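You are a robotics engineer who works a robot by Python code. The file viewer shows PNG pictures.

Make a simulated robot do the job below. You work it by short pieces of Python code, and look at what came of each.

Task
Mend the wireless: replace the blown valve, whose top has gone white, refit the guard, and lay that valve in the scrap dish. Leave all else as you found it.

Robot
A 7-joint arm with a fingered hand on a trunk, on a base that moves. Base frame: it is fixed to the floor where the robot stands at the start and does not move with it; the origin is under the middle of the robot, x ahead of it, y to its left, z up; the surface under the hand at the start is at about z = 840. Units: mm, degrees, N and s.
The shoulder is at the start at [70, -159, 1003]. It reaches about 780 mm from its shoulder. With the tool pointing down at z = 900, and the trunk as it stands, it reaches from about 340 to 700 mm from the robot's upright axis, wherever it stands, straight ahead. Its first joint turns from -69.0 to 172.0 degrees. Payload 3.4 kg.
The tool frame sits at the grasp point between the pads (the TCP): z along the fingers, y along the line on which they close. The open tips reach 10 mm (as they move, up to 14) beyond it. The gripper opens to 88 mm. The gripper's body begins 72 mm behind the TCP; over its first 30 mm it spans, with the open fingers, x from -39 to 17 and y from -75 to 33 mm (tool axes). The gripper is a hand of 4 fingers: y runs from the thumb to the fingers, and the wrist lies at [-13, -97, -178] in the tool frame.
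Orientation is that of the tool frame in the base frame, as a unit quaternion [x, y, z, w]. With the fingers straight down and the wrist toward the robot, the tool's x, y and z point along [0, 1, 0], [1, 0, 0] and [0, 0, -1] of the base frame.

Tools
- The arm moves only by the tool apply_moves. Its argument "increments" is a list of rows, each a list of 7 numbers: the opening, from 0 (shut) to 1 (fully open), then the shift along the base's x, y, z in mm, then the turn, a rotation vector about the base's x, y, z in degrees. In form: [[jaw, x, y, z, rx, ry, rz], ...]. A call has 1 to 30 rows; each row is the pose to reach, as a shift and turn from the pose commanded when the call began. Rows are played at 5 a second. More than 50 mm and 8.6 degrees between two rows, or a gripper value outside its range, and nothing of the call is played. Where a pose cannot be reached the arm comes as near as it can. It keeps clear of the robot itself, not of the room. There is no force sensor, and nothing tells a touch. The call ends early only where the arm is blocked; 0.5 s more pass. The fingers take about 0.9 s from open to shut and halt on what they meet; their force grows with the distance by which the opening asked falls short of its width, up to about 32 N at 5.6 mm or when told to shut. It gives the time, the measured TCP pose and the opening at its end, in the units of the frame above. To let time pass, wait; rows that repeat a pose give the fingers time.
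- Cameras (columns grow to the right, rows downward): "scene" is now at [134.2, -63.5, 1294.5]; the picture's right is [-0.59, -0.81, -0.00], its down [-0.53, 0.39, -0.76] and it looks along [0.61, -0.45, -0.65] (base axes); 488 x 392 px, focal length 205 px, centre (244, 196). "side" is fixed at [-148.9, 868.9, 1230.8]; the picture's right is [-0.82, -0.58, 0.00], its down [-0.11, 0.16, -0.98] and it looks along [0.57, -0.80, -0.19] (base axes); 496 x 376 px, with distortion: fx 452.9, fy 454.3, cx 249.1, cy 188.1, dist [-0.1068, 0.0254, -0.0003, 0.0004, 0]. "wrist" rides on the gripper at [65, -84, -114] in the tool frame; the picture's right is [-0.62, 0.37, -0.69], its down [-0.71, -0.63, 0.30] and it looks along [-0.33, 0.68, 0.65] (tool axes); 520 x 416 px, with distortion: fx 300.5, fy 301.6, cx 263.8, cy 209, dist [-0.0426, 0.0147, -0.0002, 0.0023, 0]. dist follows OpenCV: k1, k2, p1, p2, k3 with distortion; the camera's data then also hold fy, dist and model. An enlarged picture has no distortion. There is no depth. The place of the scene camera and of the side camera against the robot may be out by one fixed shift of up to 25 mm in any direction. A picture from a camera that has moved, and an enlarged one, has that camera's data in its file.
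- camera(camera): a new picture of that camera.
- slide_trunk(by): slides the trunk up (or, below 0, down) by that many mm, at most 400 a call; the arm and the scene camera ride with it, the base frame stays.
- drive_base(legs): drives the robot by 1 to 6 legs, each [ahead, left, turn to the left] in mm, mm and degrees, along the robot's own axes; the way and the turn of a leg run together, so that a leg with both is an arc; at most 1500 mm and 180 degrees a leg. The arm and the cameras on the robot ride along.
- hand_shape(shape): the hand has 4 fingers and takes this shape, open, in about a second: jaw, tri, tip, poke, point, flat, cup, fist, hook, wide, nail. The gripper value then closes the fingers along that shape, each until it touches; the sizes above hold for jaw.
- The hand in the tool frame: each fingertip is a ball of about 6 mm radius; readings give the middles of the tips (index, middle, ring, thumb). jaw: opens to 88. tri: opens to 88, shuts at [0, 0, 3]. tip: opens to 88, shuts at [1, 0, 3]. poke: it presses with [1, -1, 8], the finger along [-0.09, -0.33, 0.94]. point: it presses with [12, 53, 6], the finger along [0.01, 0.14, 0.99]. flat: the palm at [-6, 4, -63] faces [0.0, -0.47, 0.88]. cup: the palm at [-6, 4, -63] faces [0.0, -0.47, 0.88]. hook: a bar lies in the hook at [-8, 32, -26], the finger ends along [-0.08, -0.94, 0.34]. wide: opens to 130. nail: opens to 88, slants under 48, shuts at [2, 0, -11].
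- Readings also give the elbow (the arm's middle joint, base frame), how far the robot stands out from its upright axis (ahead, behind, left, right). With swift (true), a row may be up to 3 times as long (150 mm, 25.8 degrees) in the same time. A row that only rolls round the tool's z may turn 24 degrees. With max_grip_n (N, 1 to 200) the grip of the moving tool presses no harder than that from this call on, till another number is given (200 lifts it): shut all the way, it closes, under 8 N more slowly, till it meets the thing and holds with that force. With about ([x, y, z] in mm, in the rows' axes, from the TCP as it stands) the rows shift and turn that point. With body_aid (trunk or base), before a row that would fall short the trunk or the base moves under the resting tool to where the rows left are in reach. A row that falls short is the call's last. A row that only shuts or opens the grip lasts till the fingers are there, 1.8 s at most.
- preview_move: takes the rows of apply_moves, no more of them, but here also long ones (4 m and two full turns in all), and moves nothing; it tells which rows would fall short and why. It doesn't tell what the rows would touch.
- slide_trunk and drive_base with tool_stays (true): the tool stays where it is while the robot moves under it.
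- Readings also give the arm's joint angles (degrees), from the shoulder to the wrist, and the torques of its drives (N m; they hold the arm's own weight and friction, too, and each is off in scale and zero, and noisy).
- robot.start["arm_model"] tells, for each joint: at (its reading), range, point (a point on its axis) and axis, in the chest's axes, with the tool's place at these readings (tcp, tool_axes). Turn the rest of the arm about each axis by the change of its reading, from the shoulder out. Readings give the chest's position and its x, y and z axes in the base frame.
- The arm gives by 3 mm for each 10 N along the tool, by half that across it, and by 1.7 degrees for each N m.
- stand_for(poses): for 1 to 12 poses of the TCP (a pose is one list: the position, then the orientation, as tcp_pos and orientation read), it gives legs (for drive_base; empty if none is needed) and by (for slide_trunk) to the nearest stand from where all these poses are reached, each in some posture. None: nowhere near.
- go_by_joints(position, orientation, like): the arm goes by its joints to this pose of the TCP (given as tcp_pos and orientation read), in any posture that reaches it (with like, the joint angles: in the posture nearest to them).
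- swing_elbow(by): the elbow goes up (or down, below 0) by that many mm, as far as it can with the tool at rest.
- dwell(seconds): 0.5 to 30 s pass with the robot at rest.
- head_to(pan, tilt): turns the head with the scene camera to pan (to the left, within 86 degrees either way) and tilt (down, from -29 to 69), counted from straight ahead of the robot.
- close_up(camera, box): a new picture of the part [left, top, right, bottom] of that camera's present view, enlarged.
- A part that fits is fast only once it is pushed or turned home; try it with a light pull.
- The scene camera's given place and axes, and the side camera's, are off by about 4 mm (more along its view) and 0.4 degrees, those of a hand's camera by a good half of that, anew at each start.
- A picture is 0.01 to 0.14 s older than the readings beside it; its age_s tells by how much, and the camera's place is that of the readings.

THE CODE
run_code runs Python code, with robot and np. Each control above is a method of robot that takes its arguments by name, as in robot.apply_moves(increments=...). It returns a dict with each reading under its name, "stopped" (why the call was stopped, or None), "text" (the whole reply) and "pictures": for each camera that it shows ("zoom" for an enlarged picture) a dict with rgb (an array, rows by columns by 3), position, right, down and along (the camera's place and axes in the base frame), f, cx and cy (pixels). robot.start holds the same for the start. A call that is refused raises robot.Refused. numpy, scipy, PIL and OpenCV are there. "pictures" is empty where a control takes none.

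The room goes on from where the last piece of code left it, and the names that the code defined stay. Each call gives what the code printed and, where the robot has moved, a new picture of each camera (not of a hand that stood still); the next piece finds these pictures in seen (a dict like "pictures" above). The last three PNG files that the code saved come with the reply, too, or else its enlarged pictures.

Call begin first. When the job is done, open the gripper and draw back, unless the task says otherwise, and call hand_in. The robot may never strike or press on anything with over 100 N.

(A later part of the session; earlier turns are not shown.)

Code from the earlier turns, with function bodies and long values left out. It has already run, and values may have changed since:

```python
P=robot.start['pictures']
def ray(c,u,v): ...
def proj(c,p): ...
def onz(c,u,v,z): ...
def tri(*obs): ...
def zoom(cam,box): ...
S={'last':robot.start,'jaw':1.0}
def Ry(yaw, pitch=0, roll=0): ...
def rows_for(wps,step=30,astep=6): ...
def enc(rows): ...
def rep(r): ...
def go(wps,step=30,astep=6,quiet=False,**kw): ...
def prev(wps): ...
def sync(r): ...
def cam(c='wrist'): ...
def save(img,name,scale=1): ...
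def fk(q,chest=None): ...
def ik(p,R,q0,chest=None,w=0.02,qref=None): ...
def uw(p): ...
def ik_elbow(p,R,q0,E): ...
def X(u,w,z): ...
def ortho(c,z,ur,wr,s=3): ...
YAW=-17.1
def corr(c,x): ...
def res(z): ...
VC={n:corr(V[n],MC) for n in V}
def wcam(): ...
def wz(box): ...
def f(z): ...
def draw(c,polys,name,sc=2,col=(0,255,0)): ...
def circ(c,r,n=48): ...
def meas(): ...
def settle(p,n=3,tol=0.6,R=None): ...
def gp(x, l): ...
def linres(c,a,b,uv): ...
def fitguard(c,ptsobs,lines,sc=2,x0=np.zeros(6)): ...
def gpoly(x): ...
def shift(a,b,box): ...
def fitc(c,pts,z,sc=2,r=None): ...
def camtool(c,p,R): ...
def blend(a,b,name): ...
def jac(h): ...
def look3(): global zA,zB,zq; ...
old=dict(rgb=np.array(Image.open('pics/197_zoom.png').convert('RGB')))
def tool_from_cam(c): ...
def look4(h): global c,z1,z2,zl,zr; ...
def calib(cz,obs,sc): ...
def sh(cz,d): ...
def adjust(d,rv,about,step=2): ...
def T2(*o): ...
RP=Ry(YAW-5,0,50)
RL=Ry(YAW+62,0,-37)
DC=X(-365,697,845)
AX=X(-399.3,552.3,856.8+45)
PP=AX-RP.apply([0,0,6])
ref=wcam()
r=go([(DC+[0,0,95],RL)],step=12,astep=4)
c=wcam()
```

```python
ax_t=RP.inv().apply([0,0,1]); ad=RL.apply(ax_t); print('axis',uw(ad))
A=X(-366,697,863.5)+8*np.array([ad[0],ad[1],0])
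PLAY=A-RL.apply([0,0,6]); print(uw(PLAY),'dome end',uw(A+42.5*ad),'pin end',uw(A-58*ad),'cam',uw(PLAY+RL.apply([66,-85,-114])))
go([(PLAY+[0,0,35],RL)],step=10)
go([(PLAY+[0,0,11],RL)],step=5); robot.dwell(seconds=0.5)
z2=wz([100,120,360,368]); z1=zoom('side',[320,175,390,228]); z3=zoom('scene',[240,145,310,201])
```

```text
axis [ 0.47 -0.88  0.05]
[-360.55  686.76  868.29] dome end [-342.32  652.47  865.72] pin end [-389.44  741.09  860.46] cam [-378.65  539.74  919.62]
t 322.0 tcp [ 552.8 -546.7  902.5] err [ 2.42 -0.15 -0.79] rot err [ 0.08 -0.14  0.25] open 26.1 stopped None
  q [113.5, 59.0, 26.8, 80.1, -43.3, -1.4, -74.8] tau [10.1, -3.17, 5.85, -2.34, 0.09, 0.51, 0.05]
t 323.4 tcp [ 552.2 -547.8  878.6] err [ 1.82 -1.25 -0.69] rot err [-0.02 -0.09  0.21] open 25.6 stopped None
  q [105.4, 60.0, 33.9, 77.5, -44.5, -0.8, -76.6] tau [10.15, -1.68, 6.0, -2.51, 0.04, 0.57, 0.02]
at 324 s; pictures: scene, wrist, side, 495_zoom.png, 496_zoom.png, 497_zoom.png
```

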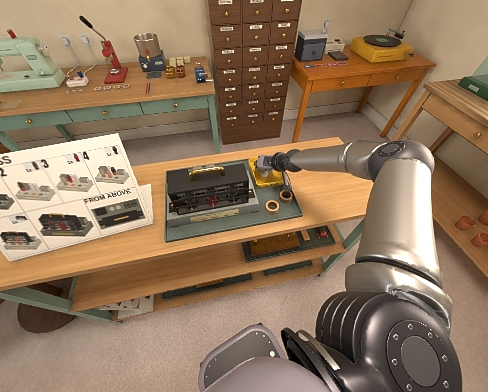

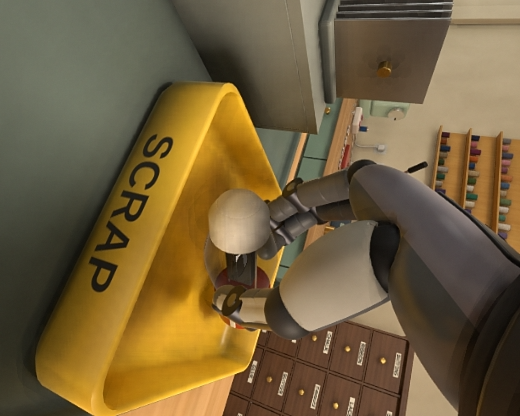

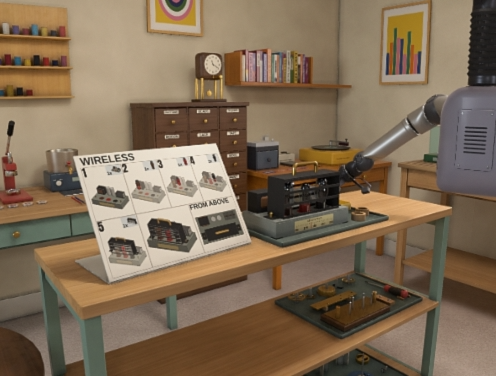

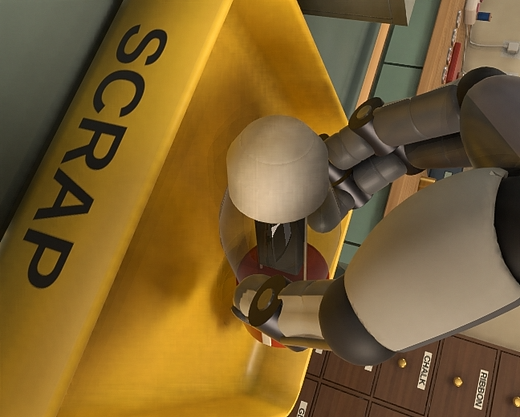

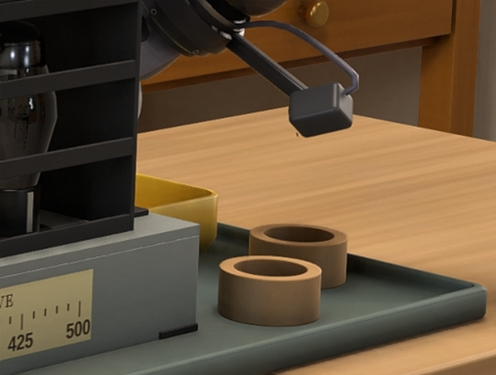

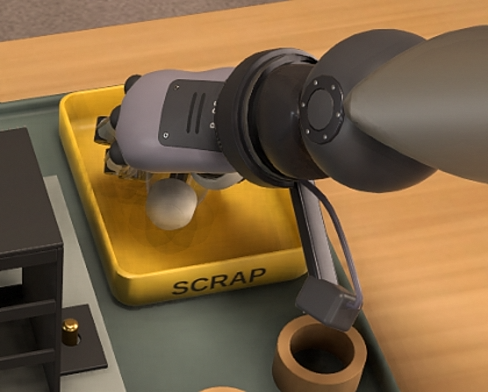

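```python
r=go([(S['p']+X(-5,0,-3),),(None,)],step=3)
for k in range(8):
    r=go([(S['p']+X(0,0,-1.7),),(None,)],step=2)
    if r['joint torques'][2]<5.2 or r['joint torques'][5]<0.3: break
robot.dwell(seconds=0.5)
z2=wz([100,120,360,368]); z3=zoom('scene',[240,145,310,201])
```

```text
t 324.7 tcp [ 548.3 -552.2  876.2] err [-0.61 -0.87 -0.09] rot err [-0.02 -0.09  0.21] open 25.9 stopped None
  q [103.3, 61.3, 36.7, 76.8, -45.3, -1.7, -77.7] tau [9.82, -1.51, 6.07, -1.8, 0.03, 0.59, 0.02]
t 325.2 tcp [ 549.7 -551.8  875.4] err [ 0.79 -0.47  0.81] rot err [ 0.08 -0.14  0.25] open 25.9 stopped None
  q [102.9, 61.3, 37.1, 76.6, -45.3, -1.6, -77.8] tau [9.73, -2.28, 5.91, -2.29, 0.1, 0.63, 0.03]
t 325.8 tcp [ 549.4 -552.8  873.5] err [ 0.49 -1.47  0.61] rot err [ 0.11 -0.15  0.14] open 26.0 stopped None
  q [102.5, 61.4, 37.4, 76.6, -45.4, -1.4, -77.9] tau [9.05, -2.14, 5.32, -2.06, 0.21, 0.37, 0.13]
t 326.3 tcp [ 549.5 -552.6  873.1] err [ 0.59 -1.27  1.91] rot err [ 0.11 -0.15  0.14] open 26.0 stopped None
  q [102.2, 61.3, 37.6, 76.4, -45.3, -1.4, -77.9] tau [7.94, -2.05, 4.71, -1.7, 0.17, 0.13, 0.09]
at 327 s; pictures: scene, wrist, side, 504_zoom.png, 505_zoom.png
```

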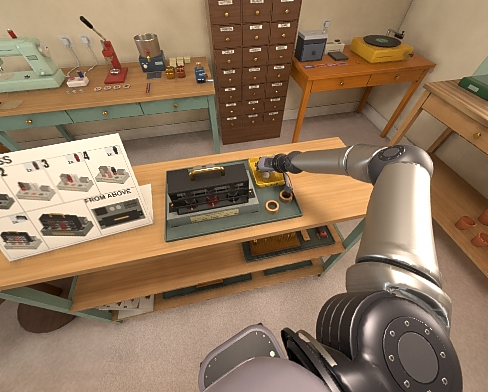

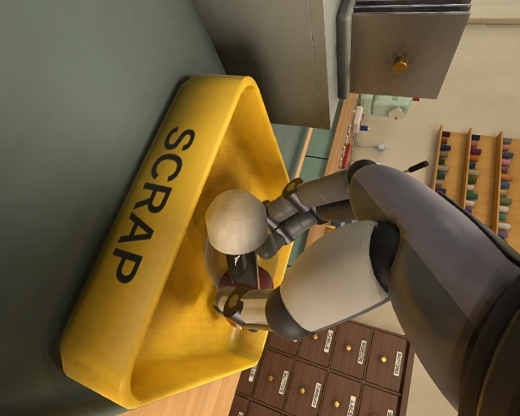

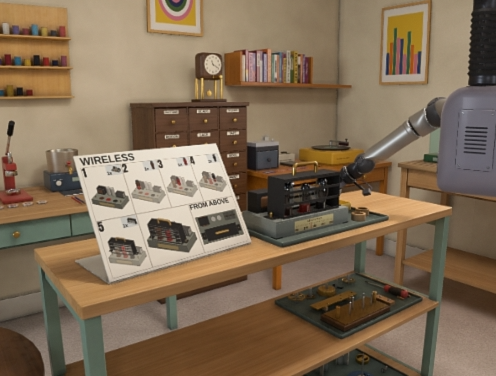

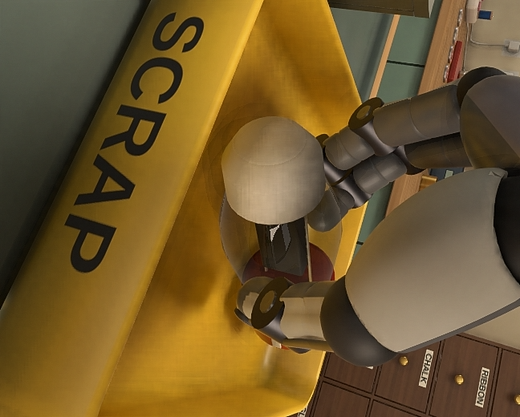

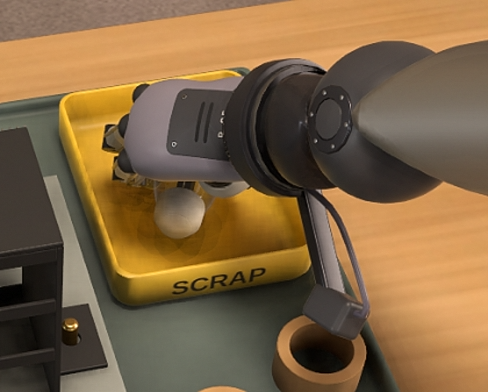

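```python
go([(S['p']+X(0,0,0.7),)],quiet=True)
for j in (0.33,0.4,0.47,0.55):
    r=go([(None,None,j),(None,)],quiet=True); print(j,r['opening'],r['tcp_pos'],r['joint torques'])
robot.dwell(seconds=1)
z2=wz([100,120,360,368])
go([(S['p']+X(0,0,40),)],step=6)
go([(S['p']+X(-15,-20,80),)],step=15); robot.dwell(seconds=1)
z3=zoom('scene',[240,145,310,201])
```

```text
0.33 29.8 [549.9, -552.4, 872.4] [10.16, -1.61, 5.49, -2.0, 0.12, 0.52, 0.08]
0.4 35.4 [550.1, -552.2, 872.5] [10.01, -1.73, 5.69, -2.06, 0.1, 0.54, 0.07]
0.47 39.4 [550.1, -552.2, 872.6] [10.18, -1.45, 5.68, -2.02, 0.12, 0.51, 0.07]
0.55 48.0 [550.1, -552.2, 872.6] [10.1, -1.61, 5.68, -2.01, 0.11, 0.51, 0.06]
t 333.3 tcp [ 551.3 -551.1  909.5] err [ 2.39  0.23 -2.39] rot err [ 0.01 -0.11  0.11] open 48.1 stopped None
  q [115.0, 60.1, 26.7, 80.2, -44.5, -2.8, -74.5] tau [10.5, -3.96, 5.4, -2.27, 0.13, 0.44, 0.11]
t 335.0 tcp [ 523.9 -560.8  993.6] err [-1.48 -1.02  1.71] rot err [ 0.01 -0.11  0.11] open 48.1 stopped None
  q [144.3, 59.9, 4.9, 90.8, -45.3, -8.1, -69.8] tau [9.19, -7.53, 5.65, -2.52, 0.13, 0.46, 0.12]
at 336 s; pictures: scene, wrist, side, 513_zoom.png, 517_zoom.png
```

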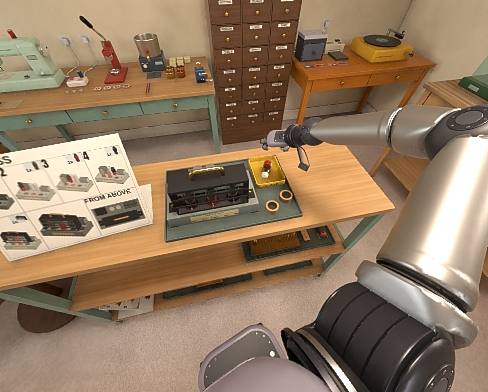

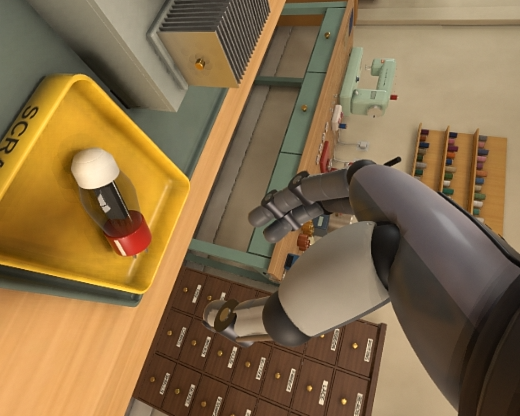

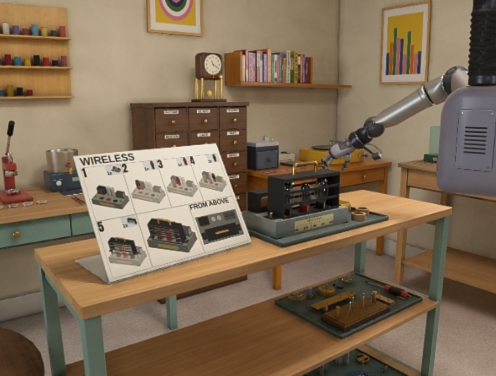

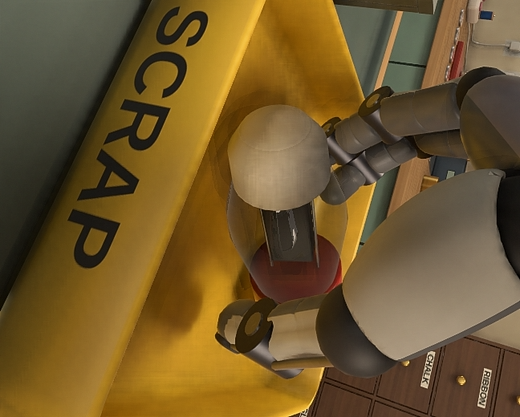

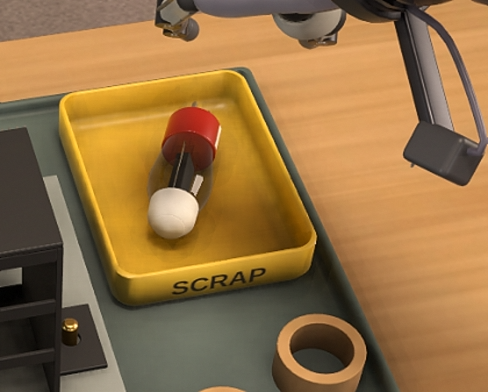

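```python
go([(X(-450,600,1090),Ry(YAW+35,0,-10),1.0)],step=20,astep=5)
go([(X(-520,500,1150),Ry(YAW+10),1.0)],step=25,astep=5)
robot.dwell(seconds=3)
r=robot.head_to(pan=-22,tilt=50)
zA=zoom('side',[283,178,323,218]); blend(old,zA,'a.png')
z3=zoom('scene',[175,140,335,250]); save(z3['rgb'],'b.png',2)
s1=cam('side'); save(np.clip(np.abs(s1['rgb'].astype(int)-P['side']['rgb'].astype(int))*4,0,255),'c.png',2)
```

```text
t 338.1 tcp [ 441.1 -605.7 1090.6] err [-0.06  0.83  0.6 ] rot err [0.05 0.05 0.31] open 82.3 stopped None
  q [169.7, 46.4, -20.1, 87.8, -16.6, -33.7, -54.8] tau [6.65, -9.0, 4.94, -4.2, 0.33, 0.3, 0.02]
t 339.9 tcp [ 324.8 -645.3 1151. ] err [-0.2  -1.27  1.  ] rot err [ 0.3  -0.34 -0.03] open 82.3 stopped None
  q [170.1, 16.6, -57.2, 98.5, 41.4, -45.4, -77.2] tau [5.61, -7.39, 1.04, -4.71, 0.29, 0.1, 0.11]
at 344 s; pictures: scene, wrist, side, a.png, b.png, c.png
```

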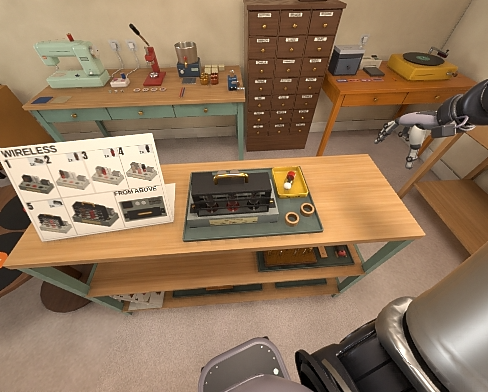

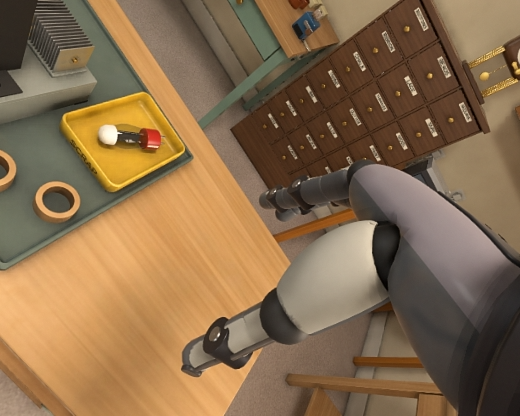

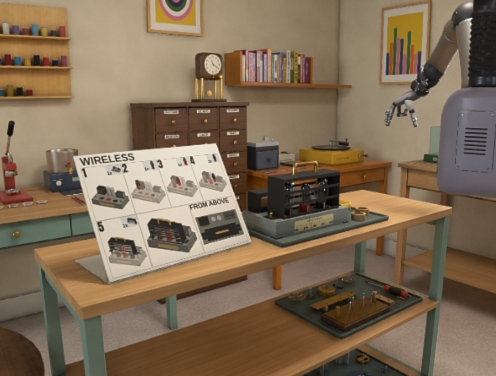

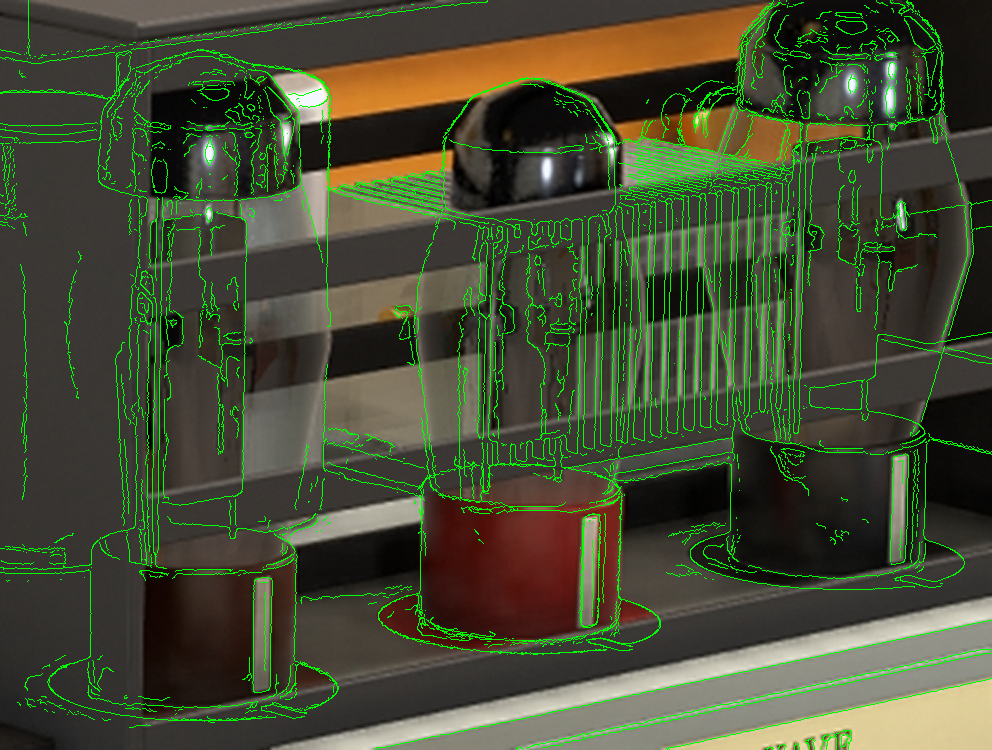

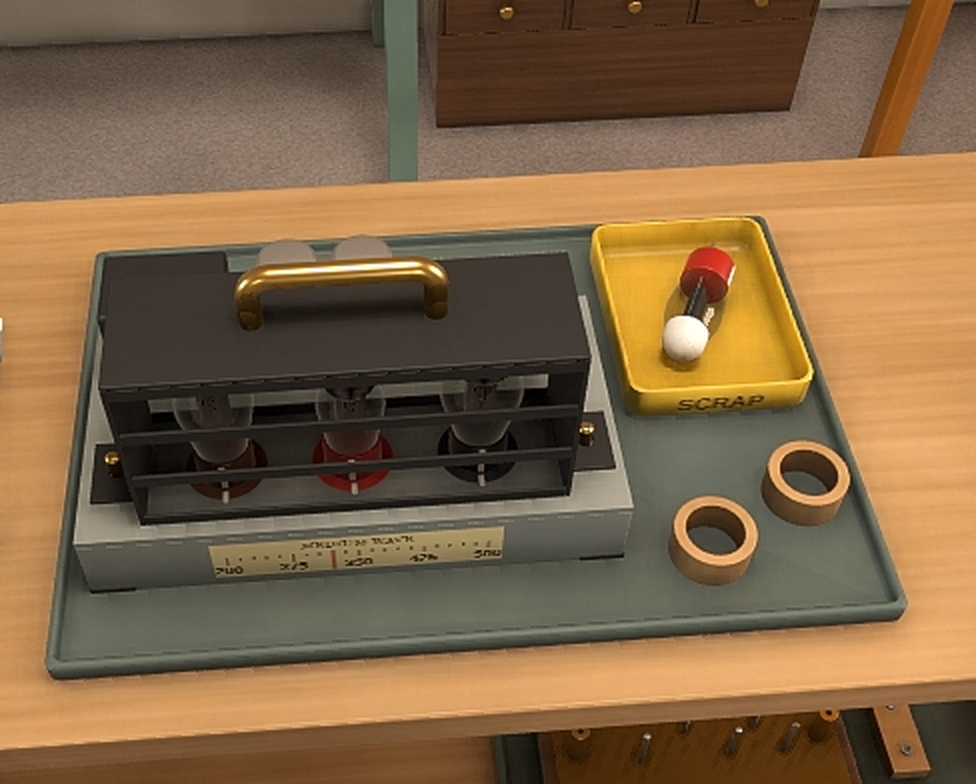

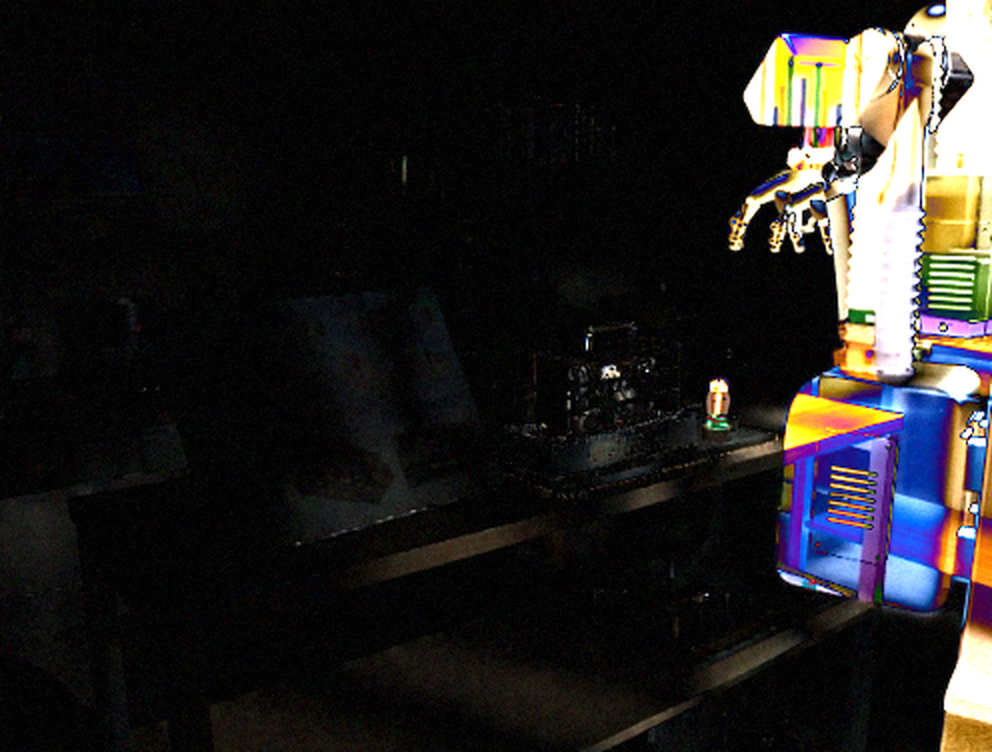

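Request:
hand_in()

```text
Handed in.
```

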